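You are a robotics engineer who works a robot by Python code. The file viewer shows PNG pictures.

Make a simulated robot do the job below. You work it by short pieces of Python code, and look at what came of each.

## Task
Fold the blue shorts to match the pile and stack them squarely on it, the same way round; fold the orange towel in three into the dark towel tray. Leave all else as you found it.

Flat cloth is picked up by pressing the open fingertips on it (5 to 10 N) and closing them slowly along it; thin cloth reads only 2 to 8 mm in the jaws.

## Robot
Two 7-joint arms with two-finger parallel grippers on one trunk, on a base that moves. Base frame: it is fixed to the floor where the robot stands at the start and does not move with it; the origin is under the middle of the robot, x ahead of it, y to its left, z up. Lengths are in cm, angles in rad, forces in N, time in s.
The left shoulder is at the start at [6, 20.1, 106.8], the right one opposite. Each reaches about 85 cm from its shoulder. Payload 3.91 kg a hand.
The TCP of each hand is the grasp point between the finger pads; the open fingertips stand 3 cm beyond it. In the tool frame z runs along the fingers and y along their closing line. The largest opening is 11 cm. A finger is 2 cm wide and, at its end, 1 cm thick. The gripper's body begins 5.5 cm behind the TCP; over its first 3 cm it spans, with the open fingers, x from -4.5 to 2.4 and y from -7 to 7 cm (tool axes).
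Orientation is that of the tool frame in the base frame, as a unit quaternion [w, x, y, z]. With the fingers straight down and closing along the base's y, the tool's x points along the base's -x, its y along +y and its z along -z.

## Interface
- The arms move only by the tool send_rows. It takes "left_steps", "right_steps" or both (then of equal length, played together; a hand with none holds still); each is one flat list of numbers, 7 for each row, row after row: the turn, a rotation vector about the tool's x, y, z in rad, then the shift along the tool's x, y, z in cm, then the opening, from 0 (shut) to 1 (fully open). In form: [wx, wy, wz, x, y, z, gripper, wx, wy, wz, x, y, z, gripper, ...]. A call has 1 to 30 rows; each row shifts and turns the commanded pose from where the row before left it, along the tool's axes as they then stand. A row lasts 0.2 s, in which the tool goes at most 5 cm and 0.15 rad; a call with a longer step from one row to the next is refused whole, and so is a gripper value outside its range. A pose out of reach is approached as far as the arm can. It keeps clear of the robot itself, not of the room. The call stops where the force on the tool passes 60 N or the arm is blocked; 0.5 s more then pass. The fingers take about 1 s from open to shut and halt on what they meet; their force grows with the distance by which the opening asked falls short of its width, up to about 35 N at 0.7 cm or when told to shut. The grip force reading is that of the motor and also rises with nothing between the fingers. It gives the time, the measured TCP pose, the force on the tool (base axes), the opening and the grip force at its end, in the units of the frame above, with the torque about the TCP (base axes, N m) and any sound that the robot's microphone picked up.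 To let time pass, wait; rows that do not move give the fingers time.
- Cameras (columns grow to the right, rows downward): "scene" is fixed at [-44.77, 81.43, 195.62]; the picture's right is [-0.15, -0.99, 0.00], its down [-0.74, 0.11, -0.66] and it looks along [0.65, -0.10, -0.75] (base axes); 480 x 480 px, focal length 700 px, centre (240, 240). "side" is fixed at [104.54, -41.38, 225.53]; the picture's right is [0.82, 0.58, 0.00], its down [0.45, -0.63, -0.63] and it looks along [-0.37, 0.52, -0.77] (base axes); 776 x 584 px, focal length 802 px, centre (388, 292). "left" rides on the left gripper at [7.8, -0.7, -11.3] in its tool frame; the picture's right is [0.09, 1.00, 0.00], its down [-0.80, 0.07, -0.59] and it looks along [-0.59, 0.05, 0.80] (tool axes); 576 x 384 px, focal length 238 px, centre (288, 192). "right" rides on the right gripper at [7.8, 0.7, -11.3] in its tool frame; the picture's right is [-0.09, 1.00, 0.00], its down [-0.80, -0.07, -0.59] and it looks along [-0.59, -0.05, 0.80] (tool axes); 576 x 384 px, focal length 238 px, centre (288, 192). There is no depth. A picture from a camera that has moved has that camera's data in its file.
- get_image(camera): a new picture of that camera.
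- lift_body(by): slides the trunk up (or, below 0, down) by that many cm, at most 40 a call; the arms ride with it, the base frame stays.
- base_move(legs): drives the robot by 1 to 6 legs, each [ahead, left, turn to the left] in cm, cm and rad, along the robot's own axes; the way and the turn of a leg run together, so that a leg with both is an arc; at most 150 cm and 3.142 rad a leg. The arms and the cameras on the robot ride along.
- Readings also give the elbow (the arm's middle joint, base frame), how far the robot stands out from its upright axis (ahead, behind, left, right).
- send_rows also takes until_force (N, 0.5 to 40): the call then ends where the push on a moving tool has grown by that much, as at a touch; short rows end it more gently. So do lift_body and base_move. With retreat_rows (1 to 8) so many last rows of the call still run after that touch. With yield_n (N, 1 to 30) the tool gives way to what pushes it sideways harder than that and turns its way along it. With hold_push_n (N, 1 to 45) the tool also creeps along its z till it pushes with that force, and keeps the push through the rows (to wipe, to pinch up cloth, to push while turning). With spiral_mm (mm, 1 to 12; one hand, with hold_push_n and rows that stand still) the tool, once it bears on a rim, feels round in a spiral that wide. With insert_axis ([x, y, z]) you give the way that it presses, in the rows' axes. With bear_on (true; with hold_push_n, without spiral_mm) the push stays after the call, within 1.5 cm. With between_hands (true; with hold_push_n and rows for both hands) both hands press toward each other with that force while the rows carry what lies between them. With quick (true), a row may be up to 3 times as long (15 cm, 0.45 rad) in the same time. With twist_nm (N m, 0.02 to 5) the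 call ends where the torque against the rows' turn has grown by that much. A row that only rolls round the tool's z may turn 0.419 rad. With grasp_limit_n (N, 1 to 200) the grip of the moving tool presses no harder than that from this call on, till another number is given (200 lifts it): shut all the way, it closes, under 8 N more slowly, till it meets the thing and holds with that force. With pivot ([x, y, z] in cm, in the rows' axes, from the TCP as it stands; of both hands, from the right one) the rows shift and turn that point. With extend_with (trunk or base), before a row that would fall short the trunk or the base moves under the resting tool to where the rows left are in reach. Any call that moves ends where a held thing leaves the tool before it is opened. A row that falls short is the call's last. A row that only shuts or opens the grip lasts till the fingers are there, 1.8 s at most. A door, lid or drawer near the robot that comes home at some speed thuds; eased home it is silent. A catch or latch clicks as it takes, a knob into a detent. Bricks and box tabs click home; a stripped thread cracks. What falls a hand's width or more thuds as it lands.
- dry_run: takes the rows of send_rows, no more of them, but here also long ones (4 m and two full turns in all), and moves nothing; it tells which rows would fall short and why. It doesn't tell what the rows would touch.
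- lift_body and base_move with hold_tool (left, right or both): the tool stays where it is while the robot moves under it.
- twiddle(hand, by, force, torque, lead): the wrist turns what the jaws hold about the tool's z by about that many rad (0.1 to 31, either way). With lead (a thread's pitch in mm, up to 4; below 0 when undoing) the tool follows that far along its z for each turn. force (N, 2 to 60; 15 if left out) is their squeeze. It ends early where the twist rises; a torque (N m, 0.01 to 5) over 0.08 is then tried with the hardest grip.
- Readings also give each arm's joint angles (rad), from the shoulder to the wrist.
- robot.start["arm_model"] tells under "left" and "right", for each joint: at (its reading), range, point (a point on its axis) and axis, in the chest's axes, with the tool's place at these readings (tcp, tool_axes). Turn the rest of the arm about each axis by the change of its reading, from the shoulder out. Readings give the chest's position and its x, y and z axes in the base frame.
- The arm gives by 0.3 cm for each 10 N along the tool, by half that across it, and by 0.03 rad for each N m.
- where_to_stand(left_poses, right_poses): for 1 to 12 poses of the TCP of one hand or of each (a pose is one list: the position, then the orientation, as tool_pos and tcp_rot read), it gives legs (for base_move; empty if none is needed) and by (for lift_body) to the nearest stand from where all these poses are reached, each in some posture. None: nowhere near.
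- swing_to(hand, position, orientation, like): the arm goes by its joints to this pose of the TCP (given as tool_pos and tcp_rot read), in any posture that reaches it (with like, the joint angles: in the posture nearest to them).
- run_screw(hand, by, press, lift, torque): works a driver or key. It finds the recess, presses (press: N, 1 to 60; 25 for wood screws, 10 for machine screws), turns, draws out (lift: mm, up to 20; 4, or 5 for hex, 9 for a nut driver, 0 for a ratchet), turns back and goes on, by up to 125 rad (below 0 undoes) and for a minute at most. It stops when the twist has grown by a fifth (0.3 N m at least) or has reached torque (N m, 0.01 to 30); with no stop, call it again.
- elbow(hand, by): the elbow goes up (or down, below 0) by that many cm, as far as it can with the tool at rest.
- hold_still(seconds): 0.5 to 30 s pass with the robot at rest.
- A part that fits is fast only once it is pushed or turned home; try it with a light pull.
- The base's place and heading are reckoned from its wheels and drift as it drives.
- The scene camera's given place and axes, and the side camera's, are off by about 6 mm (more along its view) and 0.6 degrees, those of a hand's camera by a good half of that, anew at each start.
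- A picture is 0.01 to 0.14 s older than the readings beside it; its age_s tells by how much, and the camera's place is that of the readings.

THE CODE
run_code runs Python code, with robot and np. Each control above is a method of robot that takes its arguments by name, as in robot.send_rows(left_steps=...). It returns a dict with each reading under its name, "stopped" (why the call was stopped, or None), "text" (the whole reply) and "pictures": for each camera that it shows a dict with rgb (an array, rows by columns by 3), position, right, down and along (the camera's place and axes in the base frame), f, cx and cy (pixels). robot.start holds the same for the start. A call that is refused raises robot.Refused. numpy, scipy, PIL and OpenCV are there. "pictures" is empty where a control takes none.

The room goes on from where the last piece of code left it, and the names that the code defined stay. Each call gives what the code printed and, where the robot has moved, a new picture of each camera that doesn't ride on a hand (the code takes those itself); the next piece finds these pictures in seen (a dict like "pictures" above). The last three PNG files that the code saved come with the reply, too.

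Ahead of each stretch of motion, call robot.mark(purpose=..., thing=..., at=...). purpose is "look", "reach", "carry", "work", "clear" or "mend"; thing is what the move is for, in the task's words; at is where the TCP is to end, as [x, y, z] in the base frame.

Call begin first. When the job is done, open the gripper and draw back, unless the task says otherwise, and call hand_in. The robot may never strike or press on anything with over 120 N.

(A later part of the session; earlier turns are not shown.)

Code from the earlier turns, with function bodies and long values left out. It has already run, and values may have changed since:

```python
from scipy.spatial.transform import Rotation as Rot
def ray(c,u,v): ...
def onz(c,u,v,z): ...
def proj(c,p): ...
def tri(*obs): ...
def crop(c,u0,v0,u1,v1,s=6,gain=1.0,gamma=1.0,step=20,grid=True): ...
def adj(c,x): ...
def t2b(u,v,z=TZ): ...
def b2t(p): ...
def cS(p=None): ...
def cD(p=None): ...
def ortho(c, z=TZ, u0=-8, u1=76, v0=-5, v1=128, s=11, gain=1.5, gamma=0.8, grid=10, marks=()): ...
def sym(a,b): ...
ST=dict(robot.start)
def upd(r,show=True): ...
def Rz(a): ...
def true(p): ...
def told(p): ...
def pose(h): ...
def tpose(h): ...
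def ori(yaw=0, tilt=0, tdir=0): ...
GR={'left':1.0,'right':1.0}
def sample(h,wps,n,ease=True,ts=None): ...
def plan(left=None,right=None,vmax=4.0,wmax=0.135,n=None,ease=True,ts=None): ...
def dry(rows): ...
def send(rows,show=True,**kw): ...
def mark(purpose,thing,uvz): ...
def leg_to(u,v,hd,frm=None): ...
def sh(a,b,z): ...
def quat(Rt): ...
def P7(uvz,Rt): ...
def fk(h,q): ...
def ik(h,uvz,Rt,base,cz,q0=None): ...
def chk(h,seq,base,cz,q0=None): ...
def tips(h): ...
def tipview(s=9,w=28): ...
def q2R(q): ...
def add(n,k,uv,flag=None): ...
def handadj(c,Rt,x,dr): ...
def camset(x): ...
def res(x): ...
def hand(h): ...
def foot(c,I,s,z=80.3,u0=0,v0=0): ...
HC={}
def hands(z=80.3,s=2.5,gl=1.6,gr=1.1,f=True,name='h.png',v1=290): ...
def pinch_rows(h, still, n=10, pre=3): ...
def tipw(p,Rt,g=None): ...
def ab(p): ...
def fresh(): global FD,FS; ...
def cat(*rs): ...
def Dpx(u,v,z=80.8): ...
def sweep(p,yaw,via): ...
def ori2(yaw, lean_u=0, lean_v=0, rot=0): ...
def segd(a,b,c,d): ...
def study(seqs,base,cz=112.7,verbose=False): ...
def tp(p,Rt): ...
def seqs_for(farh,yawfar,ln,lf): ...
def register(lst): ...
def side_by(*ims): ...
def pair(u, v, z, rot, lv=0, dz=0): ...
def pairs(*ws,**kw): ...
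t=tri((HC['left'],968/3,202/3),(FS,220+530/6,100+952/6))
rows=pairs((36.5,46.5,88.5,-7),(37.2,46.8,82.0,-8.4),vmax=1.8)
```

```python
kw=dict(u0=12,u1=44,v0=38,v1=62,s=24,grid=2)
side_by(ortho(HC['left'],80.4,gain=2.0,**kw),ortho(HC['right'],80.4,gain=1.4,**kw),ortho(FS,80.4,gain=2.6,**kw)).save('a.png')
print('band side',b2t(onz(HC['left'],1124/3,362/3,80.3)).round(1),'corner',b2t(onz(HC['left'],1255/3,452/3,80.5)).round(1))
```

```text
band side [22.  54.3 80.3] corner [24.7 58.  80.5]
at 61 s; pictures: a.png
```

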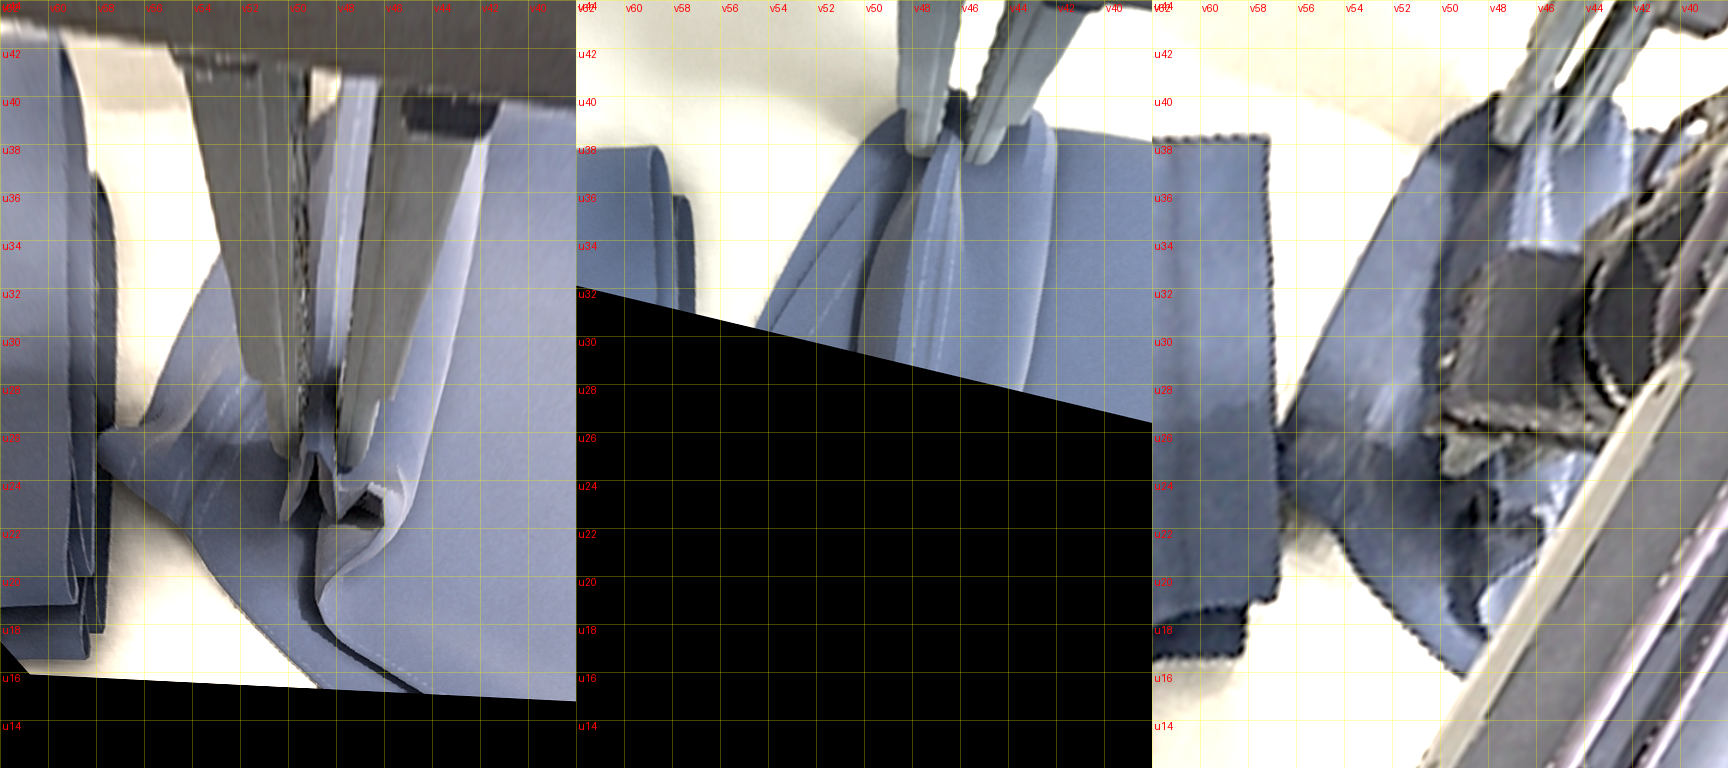

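```python
RL=ori2(0,22,0,-22);RR=ori2(0,0,0,-14)
yl=RL[:,1]
p1=np.array([25.0,51.7,82.3])
rows=plan(left=[tipw(p1,RL)],right=[tipw((37.4,47.0,82.2),RR)],n=5)
mark('mend','blue shorts',p1+[0,0,3])
r=send(rows,show=False)
g=5.6/11
rows=plan(left=[tipw(p1+[0,0,0.2],RL,g*0.5),tipw(p1+0.9*yl+[0,0,0.7],RL,g),tipw(p1+0.9*yl+[0,0,0.7],RL,g)],n=6,ts=[0.33,0.67,1],ease=False)
r=send(rows)
fresh();hands(z=80.4)
crop(FD,360,270,530,420,s=8,gain=2.6,gamma=0.8).save('b.png')
```

```text
stopped: None t 63.3
left uvz [24.28 52.87 85.76] F [0.1, 0.9, 0.5] w 5.62 gf 0.0 q [-0.918, 1.335, 0.0, 1.433, -0.592, 0.318, 0.443]
right uvz [37.42 46.93 85.22] F [-0.7, 0.8, 0.4] w 1.01 gf 20.2 q [0.239, 0.801, -0.34, 1.688, -0.14, 0.524, 0.506]
base [-21.6  53.1] 35.1 chest z 112.71 {}
at 63 s; pictures: scene, side, h.png, b.png
```

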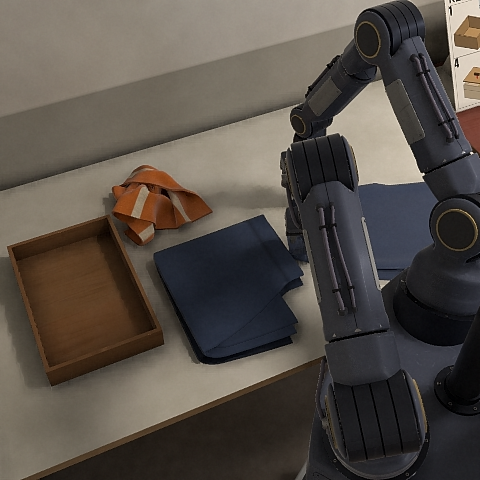

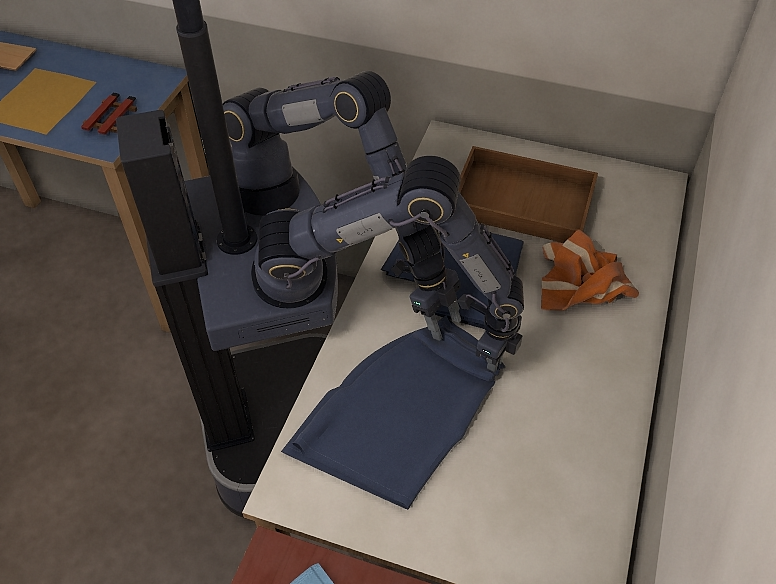

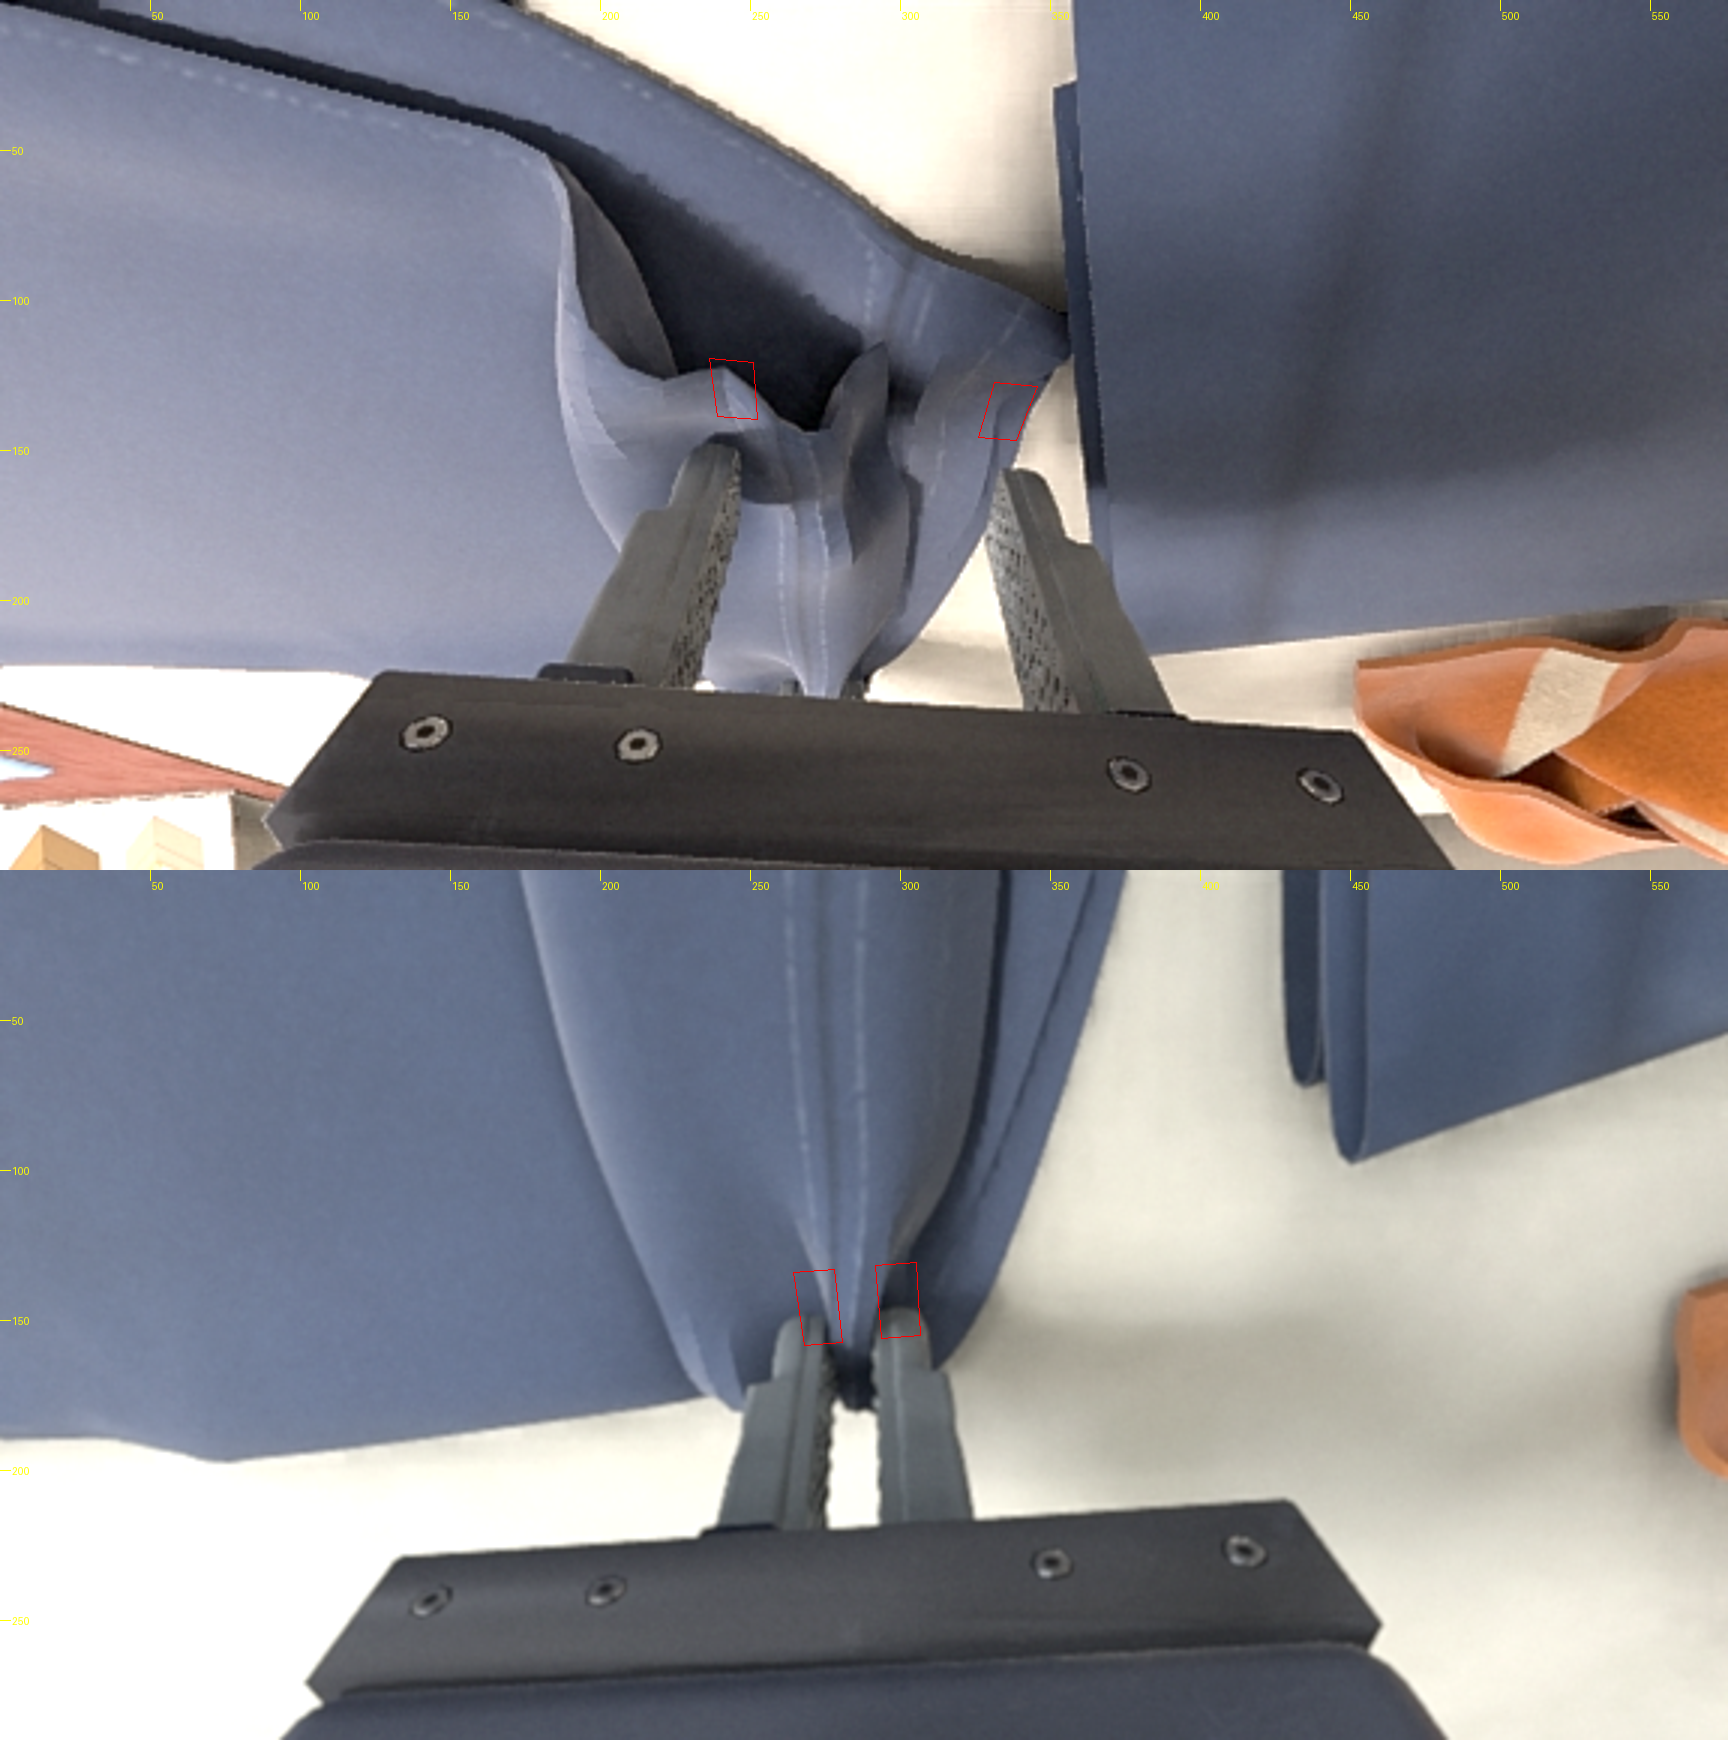

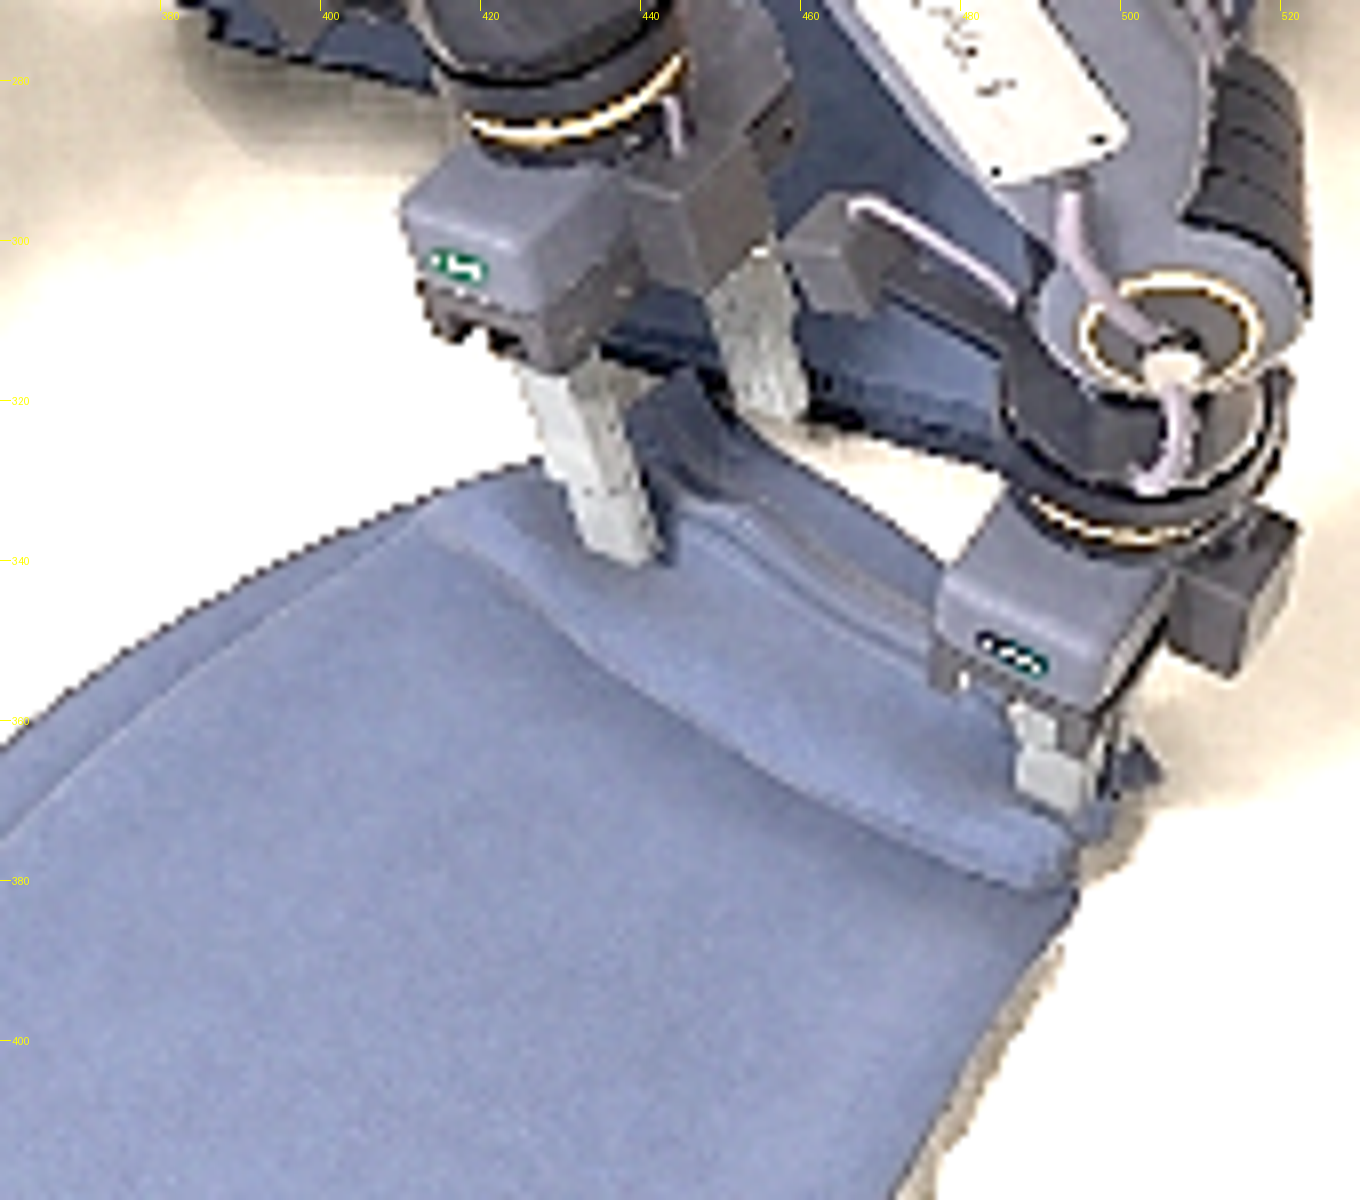

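```python
T0=np.array(ST['left_ft_torque']);F0=np.array(ST['left_contact_force'])
RL=ori2(0,22,-3,-22);pc=p1+0.8*yl
rows=plan(left=[tipw([pc[0],pc[1],81.9],RL),tipw([pc[0],pc[1],80.2],RL)],vmax=0.4,ease=False)
mark('mend','blue shorts',[pc[0]-1,pc[1],83.6])
r=send(rows,until_force=5)
def share(h):
    Rm=pose(h)[1];t=Rm.T@(np.array(ST[h+'_ft_torque'])-T0);f=Rm.T@(np.array(ST[h+'_contact_force'])-F0)
    print('tool force',f.round(2),'torque',t.round(3),'load centre y (cm)',round((t[0]*100+3*f[1])/f[2],2))
share('left');print(tpose('left')[0]+3*tpose('left')[1][:,2])
hands(f=False)
```

```text
stopped: stopped in row 10 (left hand): the force on the tool changed by as much as was asked; the commanded pose now lies on the row's line, as far along as the tool got t 66.0
left uvz [24.36 53.08 83.59] F [0.2, 1.3, 2.5] w 5.62 gf 0.2 q [-0.86, 1.382, 0.028, 1.415, -0.59, 0.272, 0.412]
right uvz [37.41 46.94 85.22] F [-0.8, 1.0, 0.3] w 1.01 gf 20.1 q [0.239, 0.801, -0.34, 1.686, -0.14, 0.524, 0.506]
base [-21.6  53.1] 35.1 chest z 112.71 {}
tool force [-0.82  0.3  -1.85] torque [0.05  0.028 0.01 ] load centre y (cm) -3.22
[25.35798004 52.52073875 80.81626541]
at 66 s; pictures: scene, side, h.png
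```

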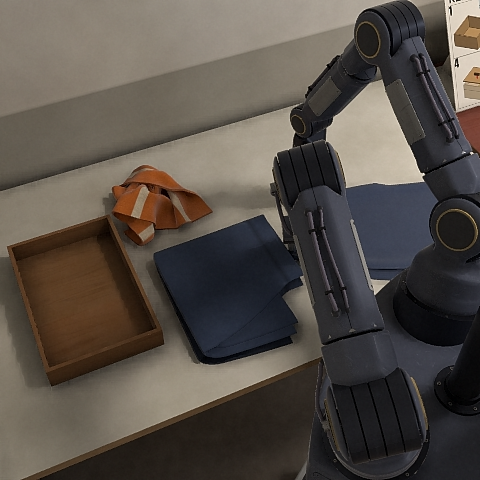

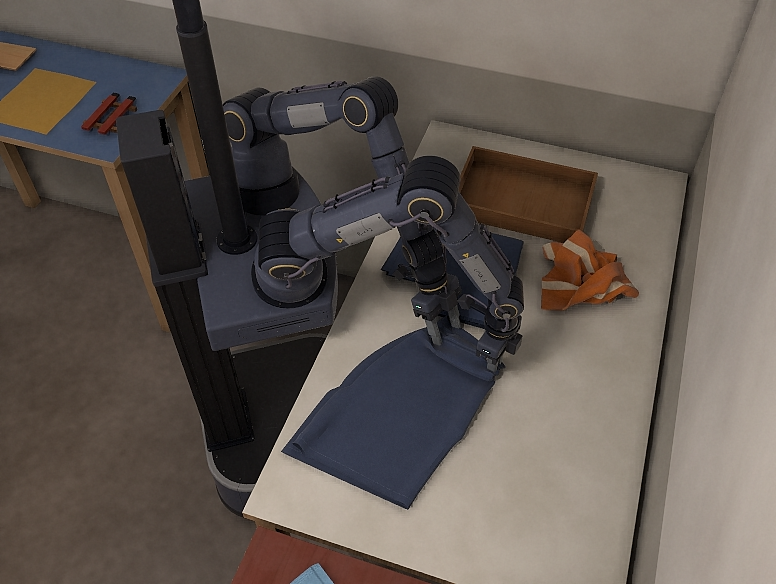

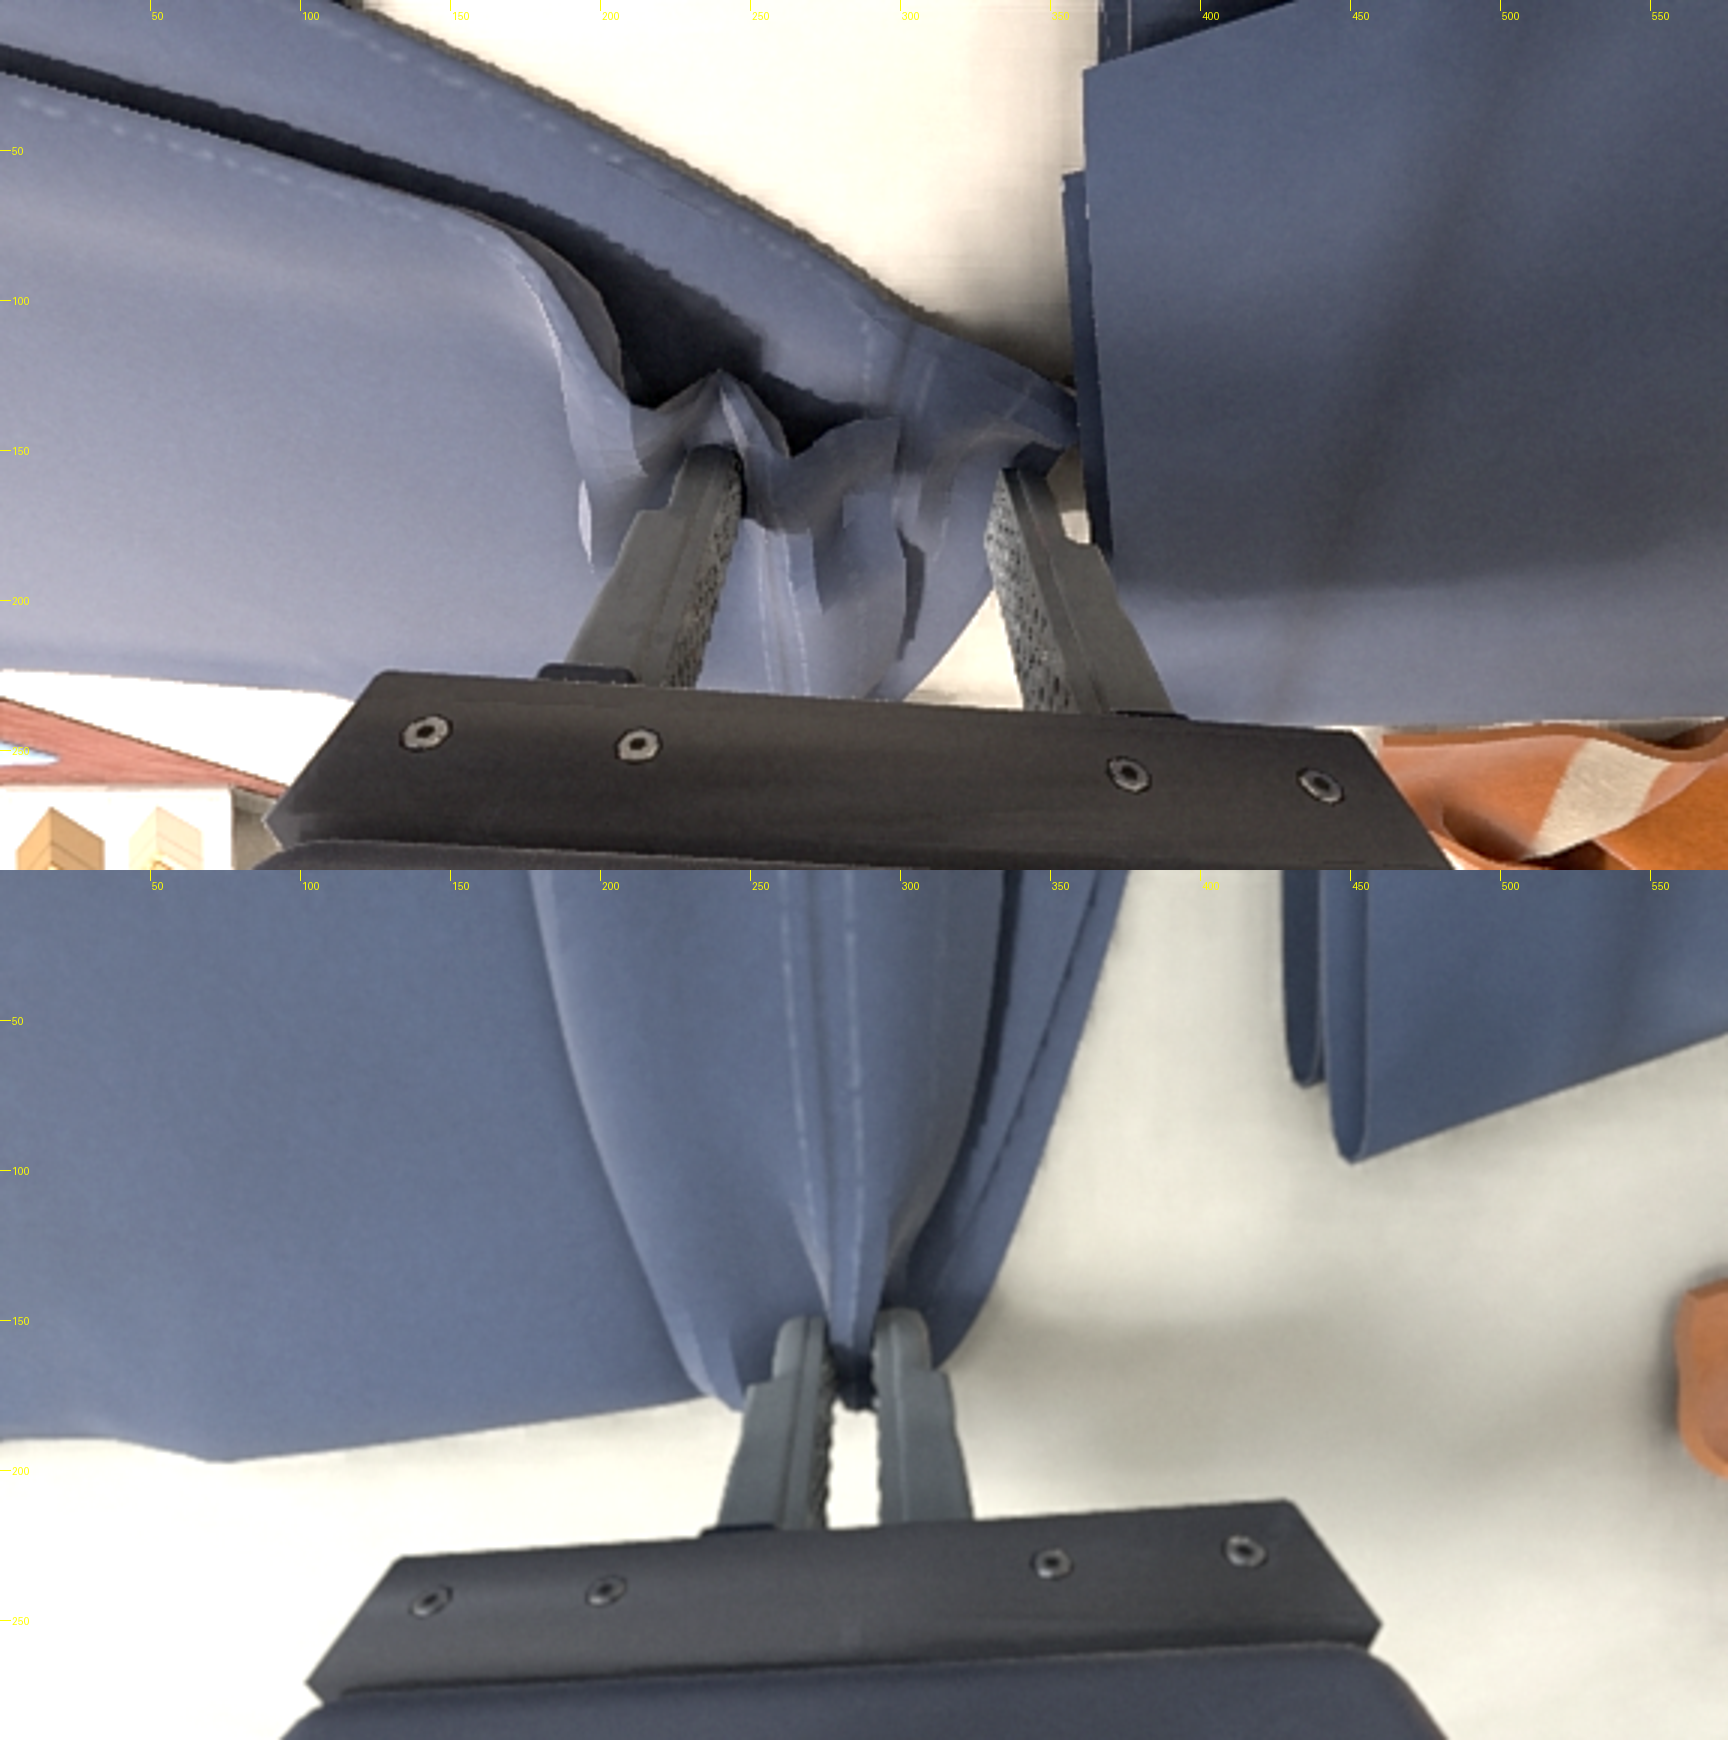

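```python
g=GR['left']
rows={'left':np.array([[0.009,0,0,0,0,0,g]]*2+[[0,0,0,0,0,0,g]]*3)}
r=send(rows,hold_push_n=9);share('left');print(r.get('left_mean force'),tpose('left')[0]+3*tpose('left')[1][:,2],tpose('left')[1][:,1])
```

```text
stopped: None t 67.6
left uvz [24.45 52.95 83.54] F [-0.4, 1.0, 9.7] w 5.53 gf 0.1 q [-0.846, 1.386, 0.04, 1.41, -0.59, 0.271, 0.4]
right uvz [37.41 46.93 85.22] F [-0.7, 0.9, 0.2] w 1.01 gf 19.8 q [0.239, 0.803, -0.34, 1.686, -0.14, 0.524, 0.504]
base [-21.6  53.1] 35.1 chest z 112.72 {}
tool force [-3.04 -0.54 -8.68] torque [-0.139 -0.044  0.071] load centre y (cm) 1.78
[-0.62, 1.44, 8.39] [25.44315296 52.3525891  80.77376233] [ 0.37901807  0.92319219 -0.06372971]
at 68 s; pictures: scene, side
```

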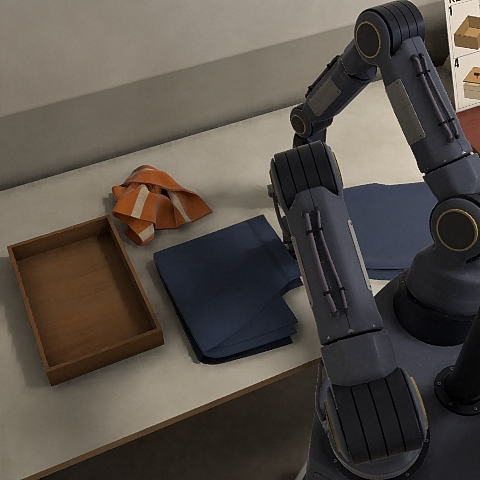

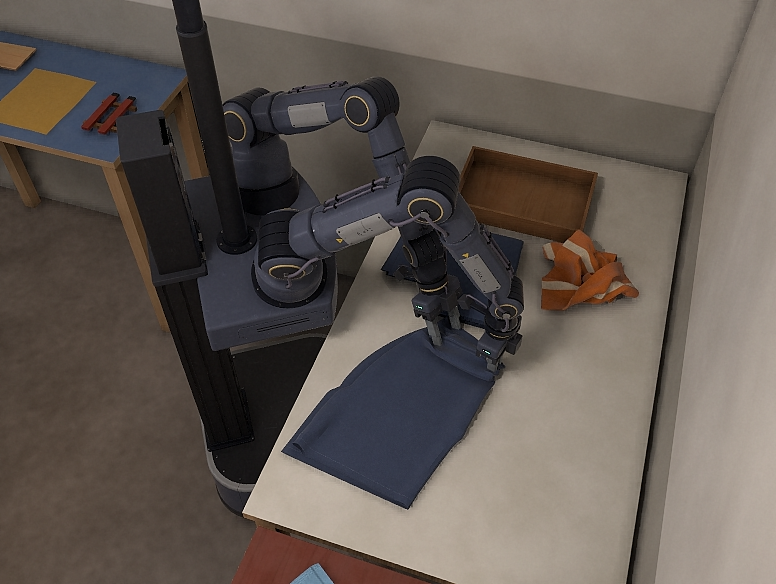

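```python
def pinch_tilt(h,dh,side=-1,n=14,wend=1.4,lag=1):
    # side: the finger that stays put (and lies higher by dh)
    w0=GR[h]*11; ws=np.linspace(w0,0,n+1)[1:]; rows=[]
    wa=np.r_[[w0]*lag,ws][:n+1] if lag else ws
    th0=np.arcsin(dh/(w0+0.9)); Q=np.array([0,side*w0/2,3.]); p=np.zeros(3);Rm=np.eye(3)
    for i in range(n+3):
        w=max(wa[min(i,len(wa)-1)],wend); th=np.arcsin(dh/(w+0.9))-th0
        Rn=Rot.from_rotvec([-side*th,0,0]).as_matrix(); pn=Q-Rn@[0,side*w/2,3]
        rows.append(np.r_[Rot.from_matrix(Rm.T@Rn).as_rotvec(),Rm.T@(pn-p),ws[min(i,n-1)]/11]);p,Rm=pn,Rn
    return np.array(rows)
r=send({'left':pinch_tilt('left',0.40)},hold_push_n=9,grasp_limit_n=30);share('left')
fresh();hands(f=False)
crop(FD,360,270,530,420,s=8,gain=2.6,gamma=0.8).save('b.png')
```

```text
stopped: None t 71.6
left uvz [23.9  51.3  83.52] F [-1.2, 2.9, 11.3] w 0.65 gf 28.7 q [-0.735, 1.403, 0.178, 1.4, -0.586, 0.286, 0.297]
right uvz [37.4  46.95 85.23] F [-1.2, 0.9, 0.2] w 1.01 gf 19.7 q [0.241, 0.801, -0.34, 1.686, -0.138, 0.524, 0.504]
base [-21.6  53.1] 35.1 chest z 112.72 {}
tool force [ -2.81  -0.12 -10.7 ] torque [ 0.052 -0.033  0.007] load centre y (cm) -0.45
at 72 s; pictures: scene, side, h.png, b.png
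```

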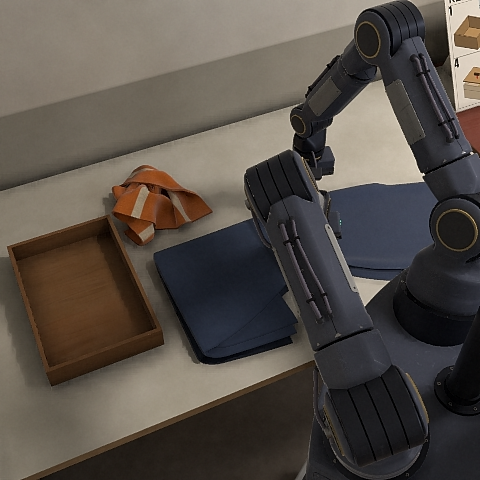

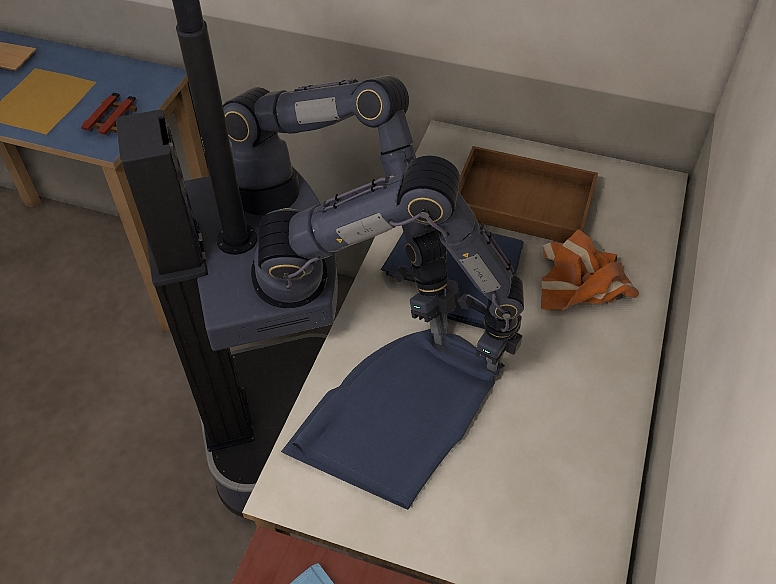

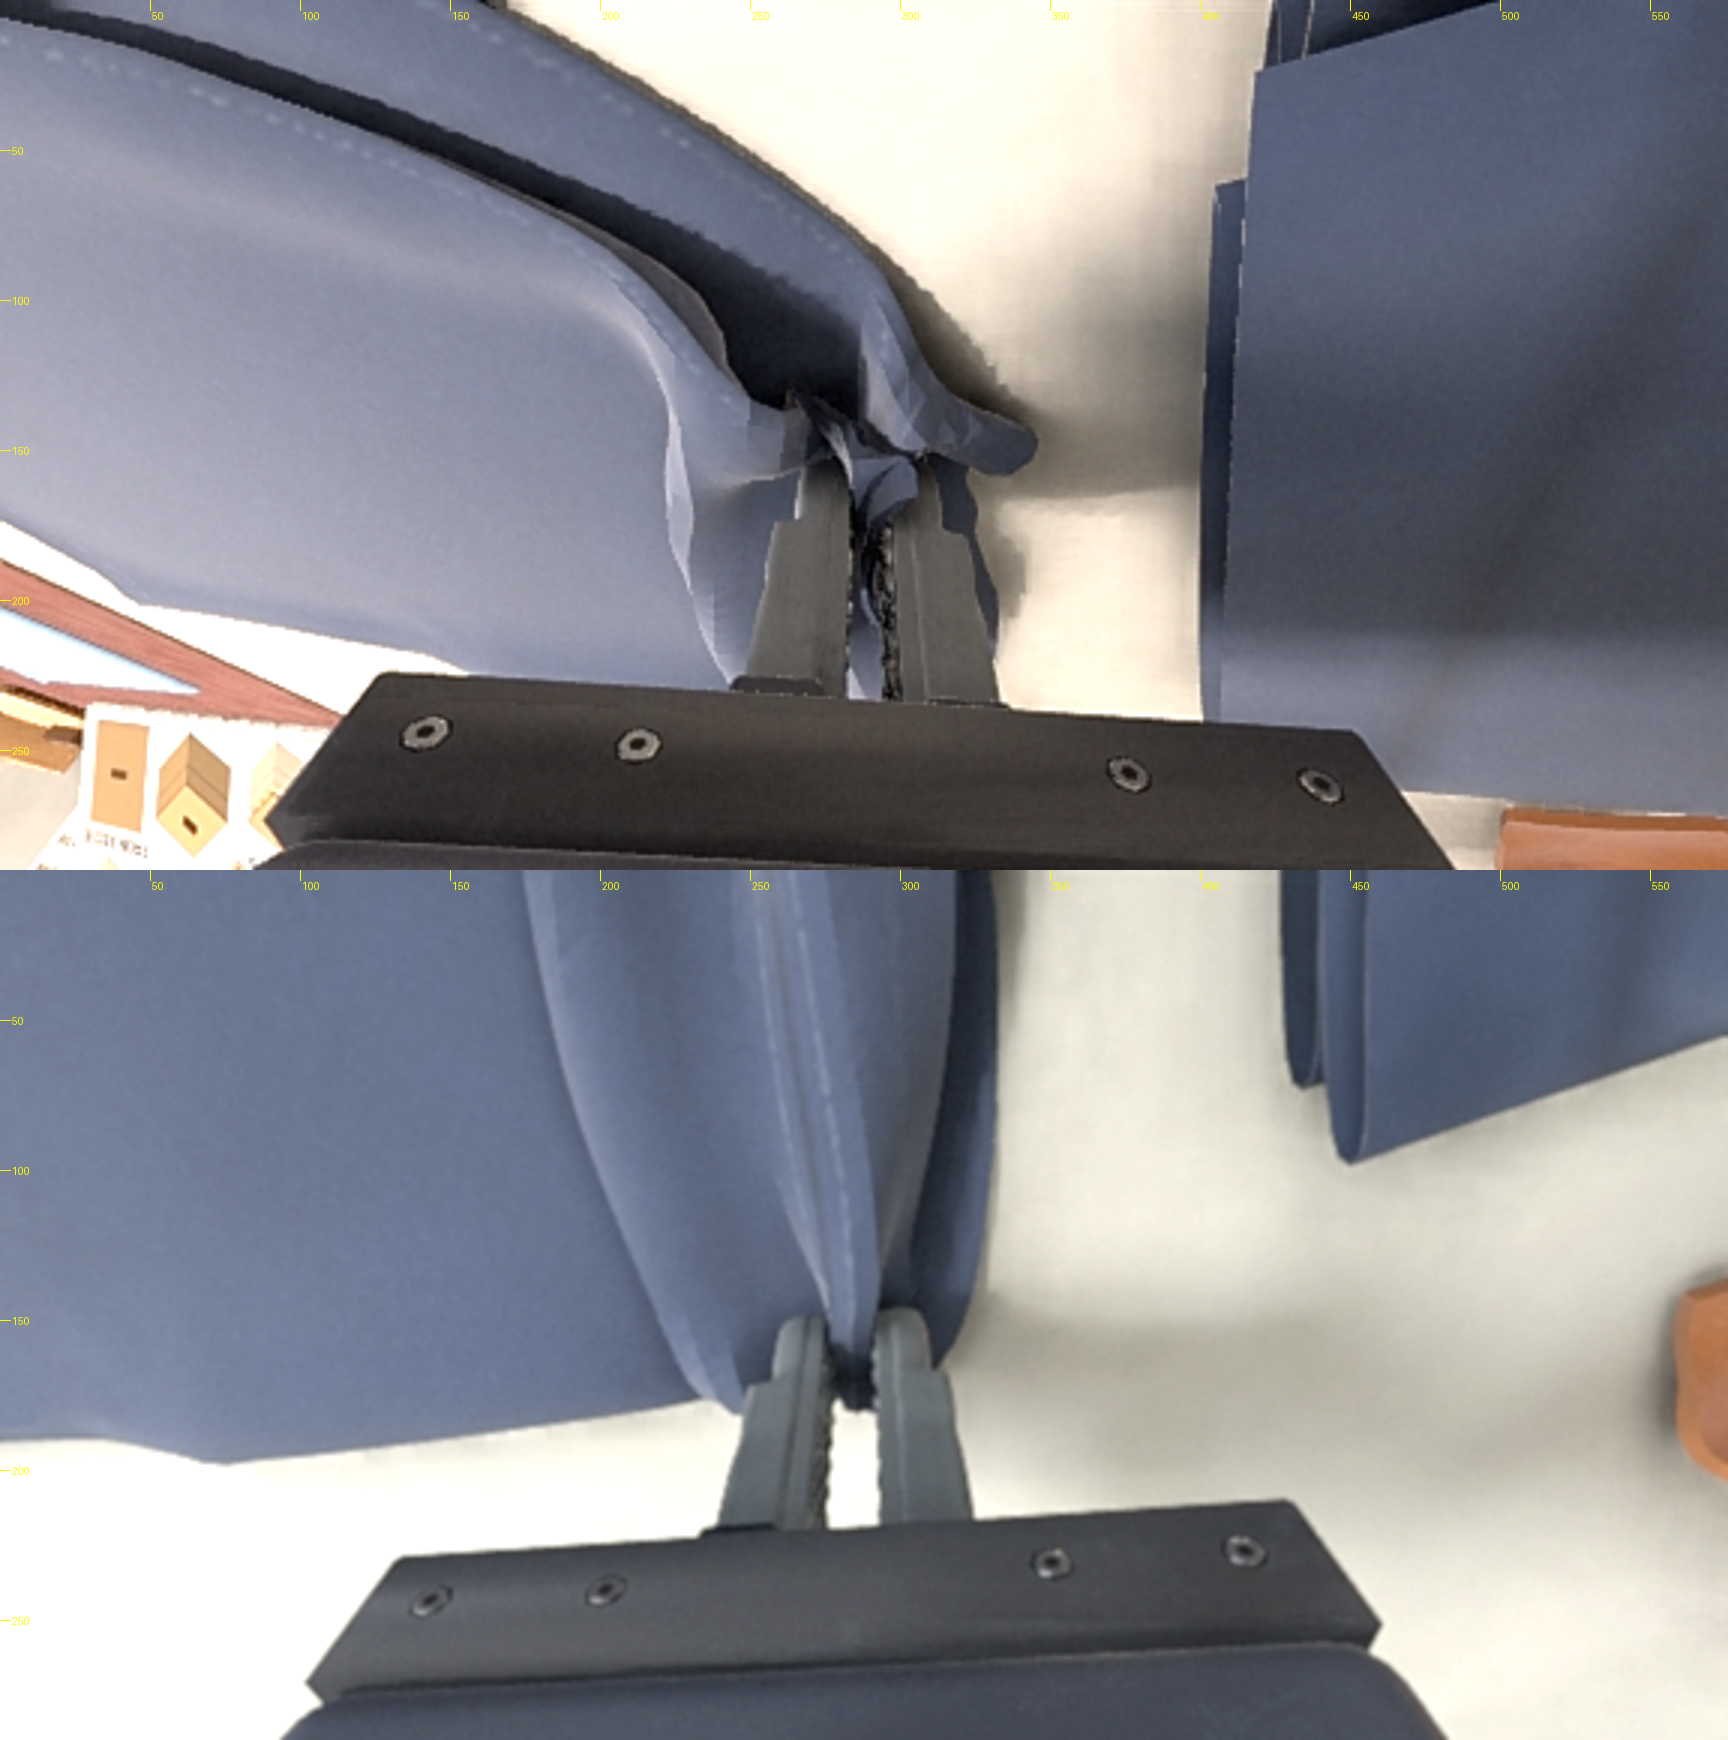

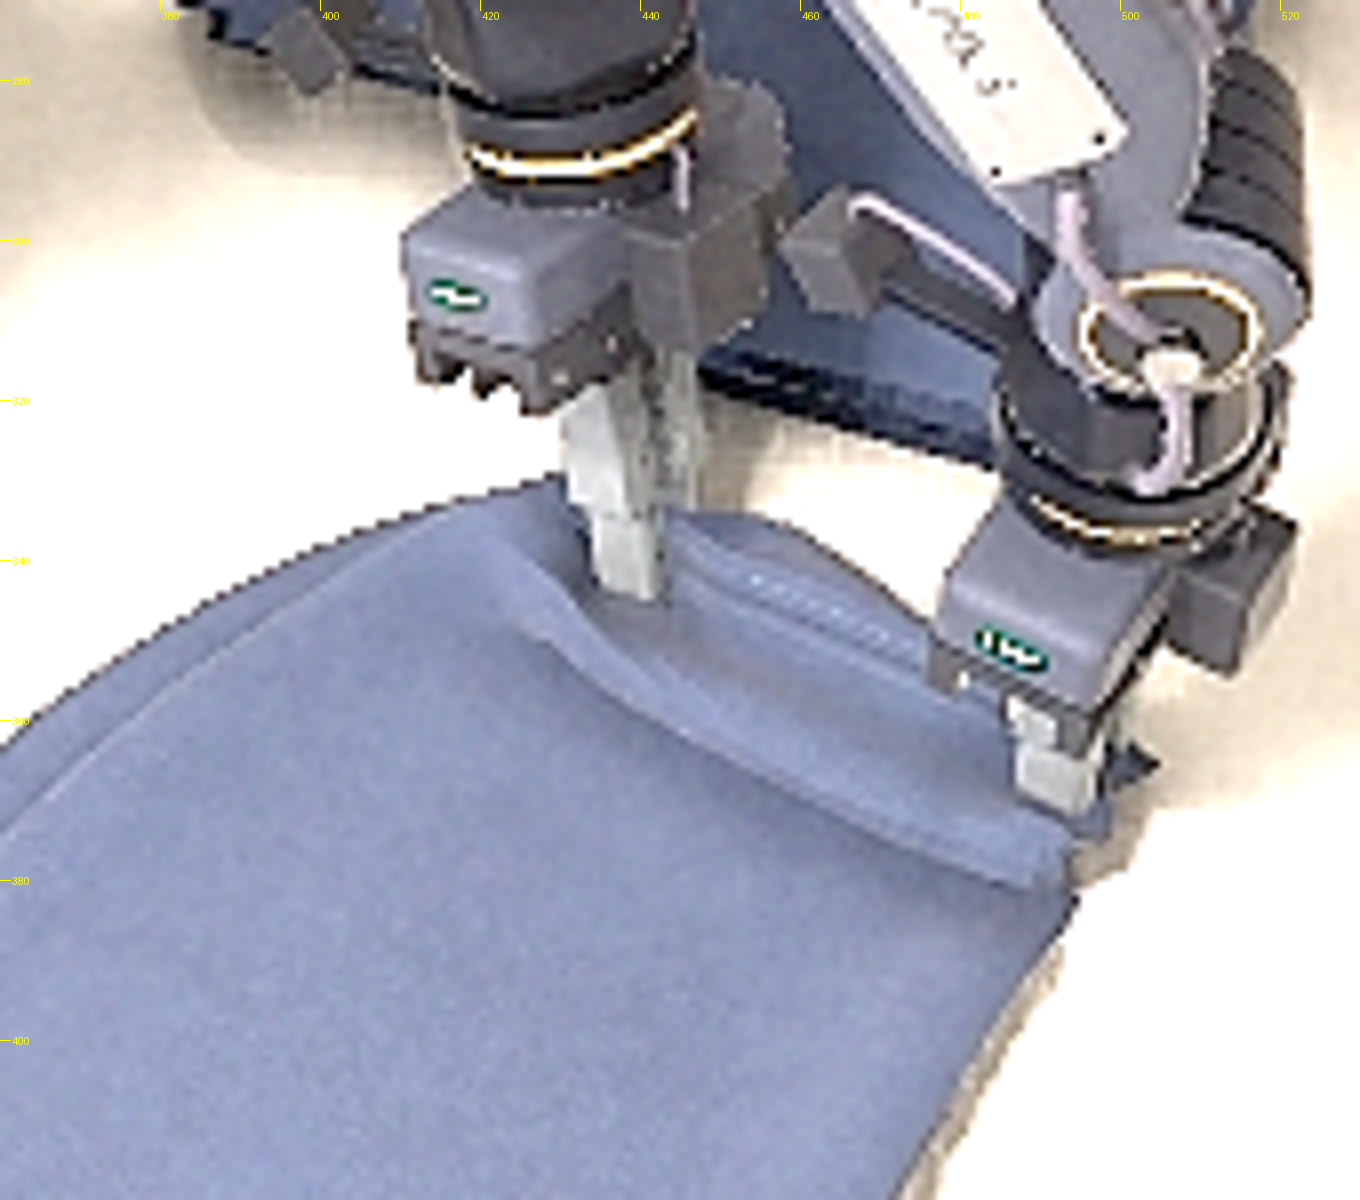

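```python
def pair(u,v,z,rot,lv=0,dz=0):
    d=Rz(np.radians(rot))@[-13.2,0,0]
    return tipw(np.array([u,v,z+dz])+d+[0,0,-0.3],ori2(0,22,lv,rot)),tipw([u,v,z],ori2(0,0,lv,rot))
rows=pairs((37.3,47.2,84,-14,-3),(36.6,48.2,88.5,-8.4,0),vmax=1.6)
mark('carry','blue shorts',(34.7,62,87.5))
r=send(rows)
fresh();hands(f=False)
crop(FS,220,100,420,300,s=6,gain=2.2,gamma=0.8).save('a.png')
```

```text
stopped: None t 73.7
left uvz [22.39 50.25 90.6 ] F [1.6, 1.0, -0.4] w 0.63 gf 28.0 q [-1.127, 1.244, -0.115, 1.471, -0.454, 0.407, 0.7]
right uvz [36.59 48.21 91.52] F [-1.6, 0.3, -0.1] w 0.99 gf 19.3 q [0.14, 0.651, -0.36, 1.735, -0.182, 0.646, 0.482]
base [-21.6  53.1] 35.1 chest z 112.71 {}
at 74 s; pictures: scene, side, h.png, a.png
```

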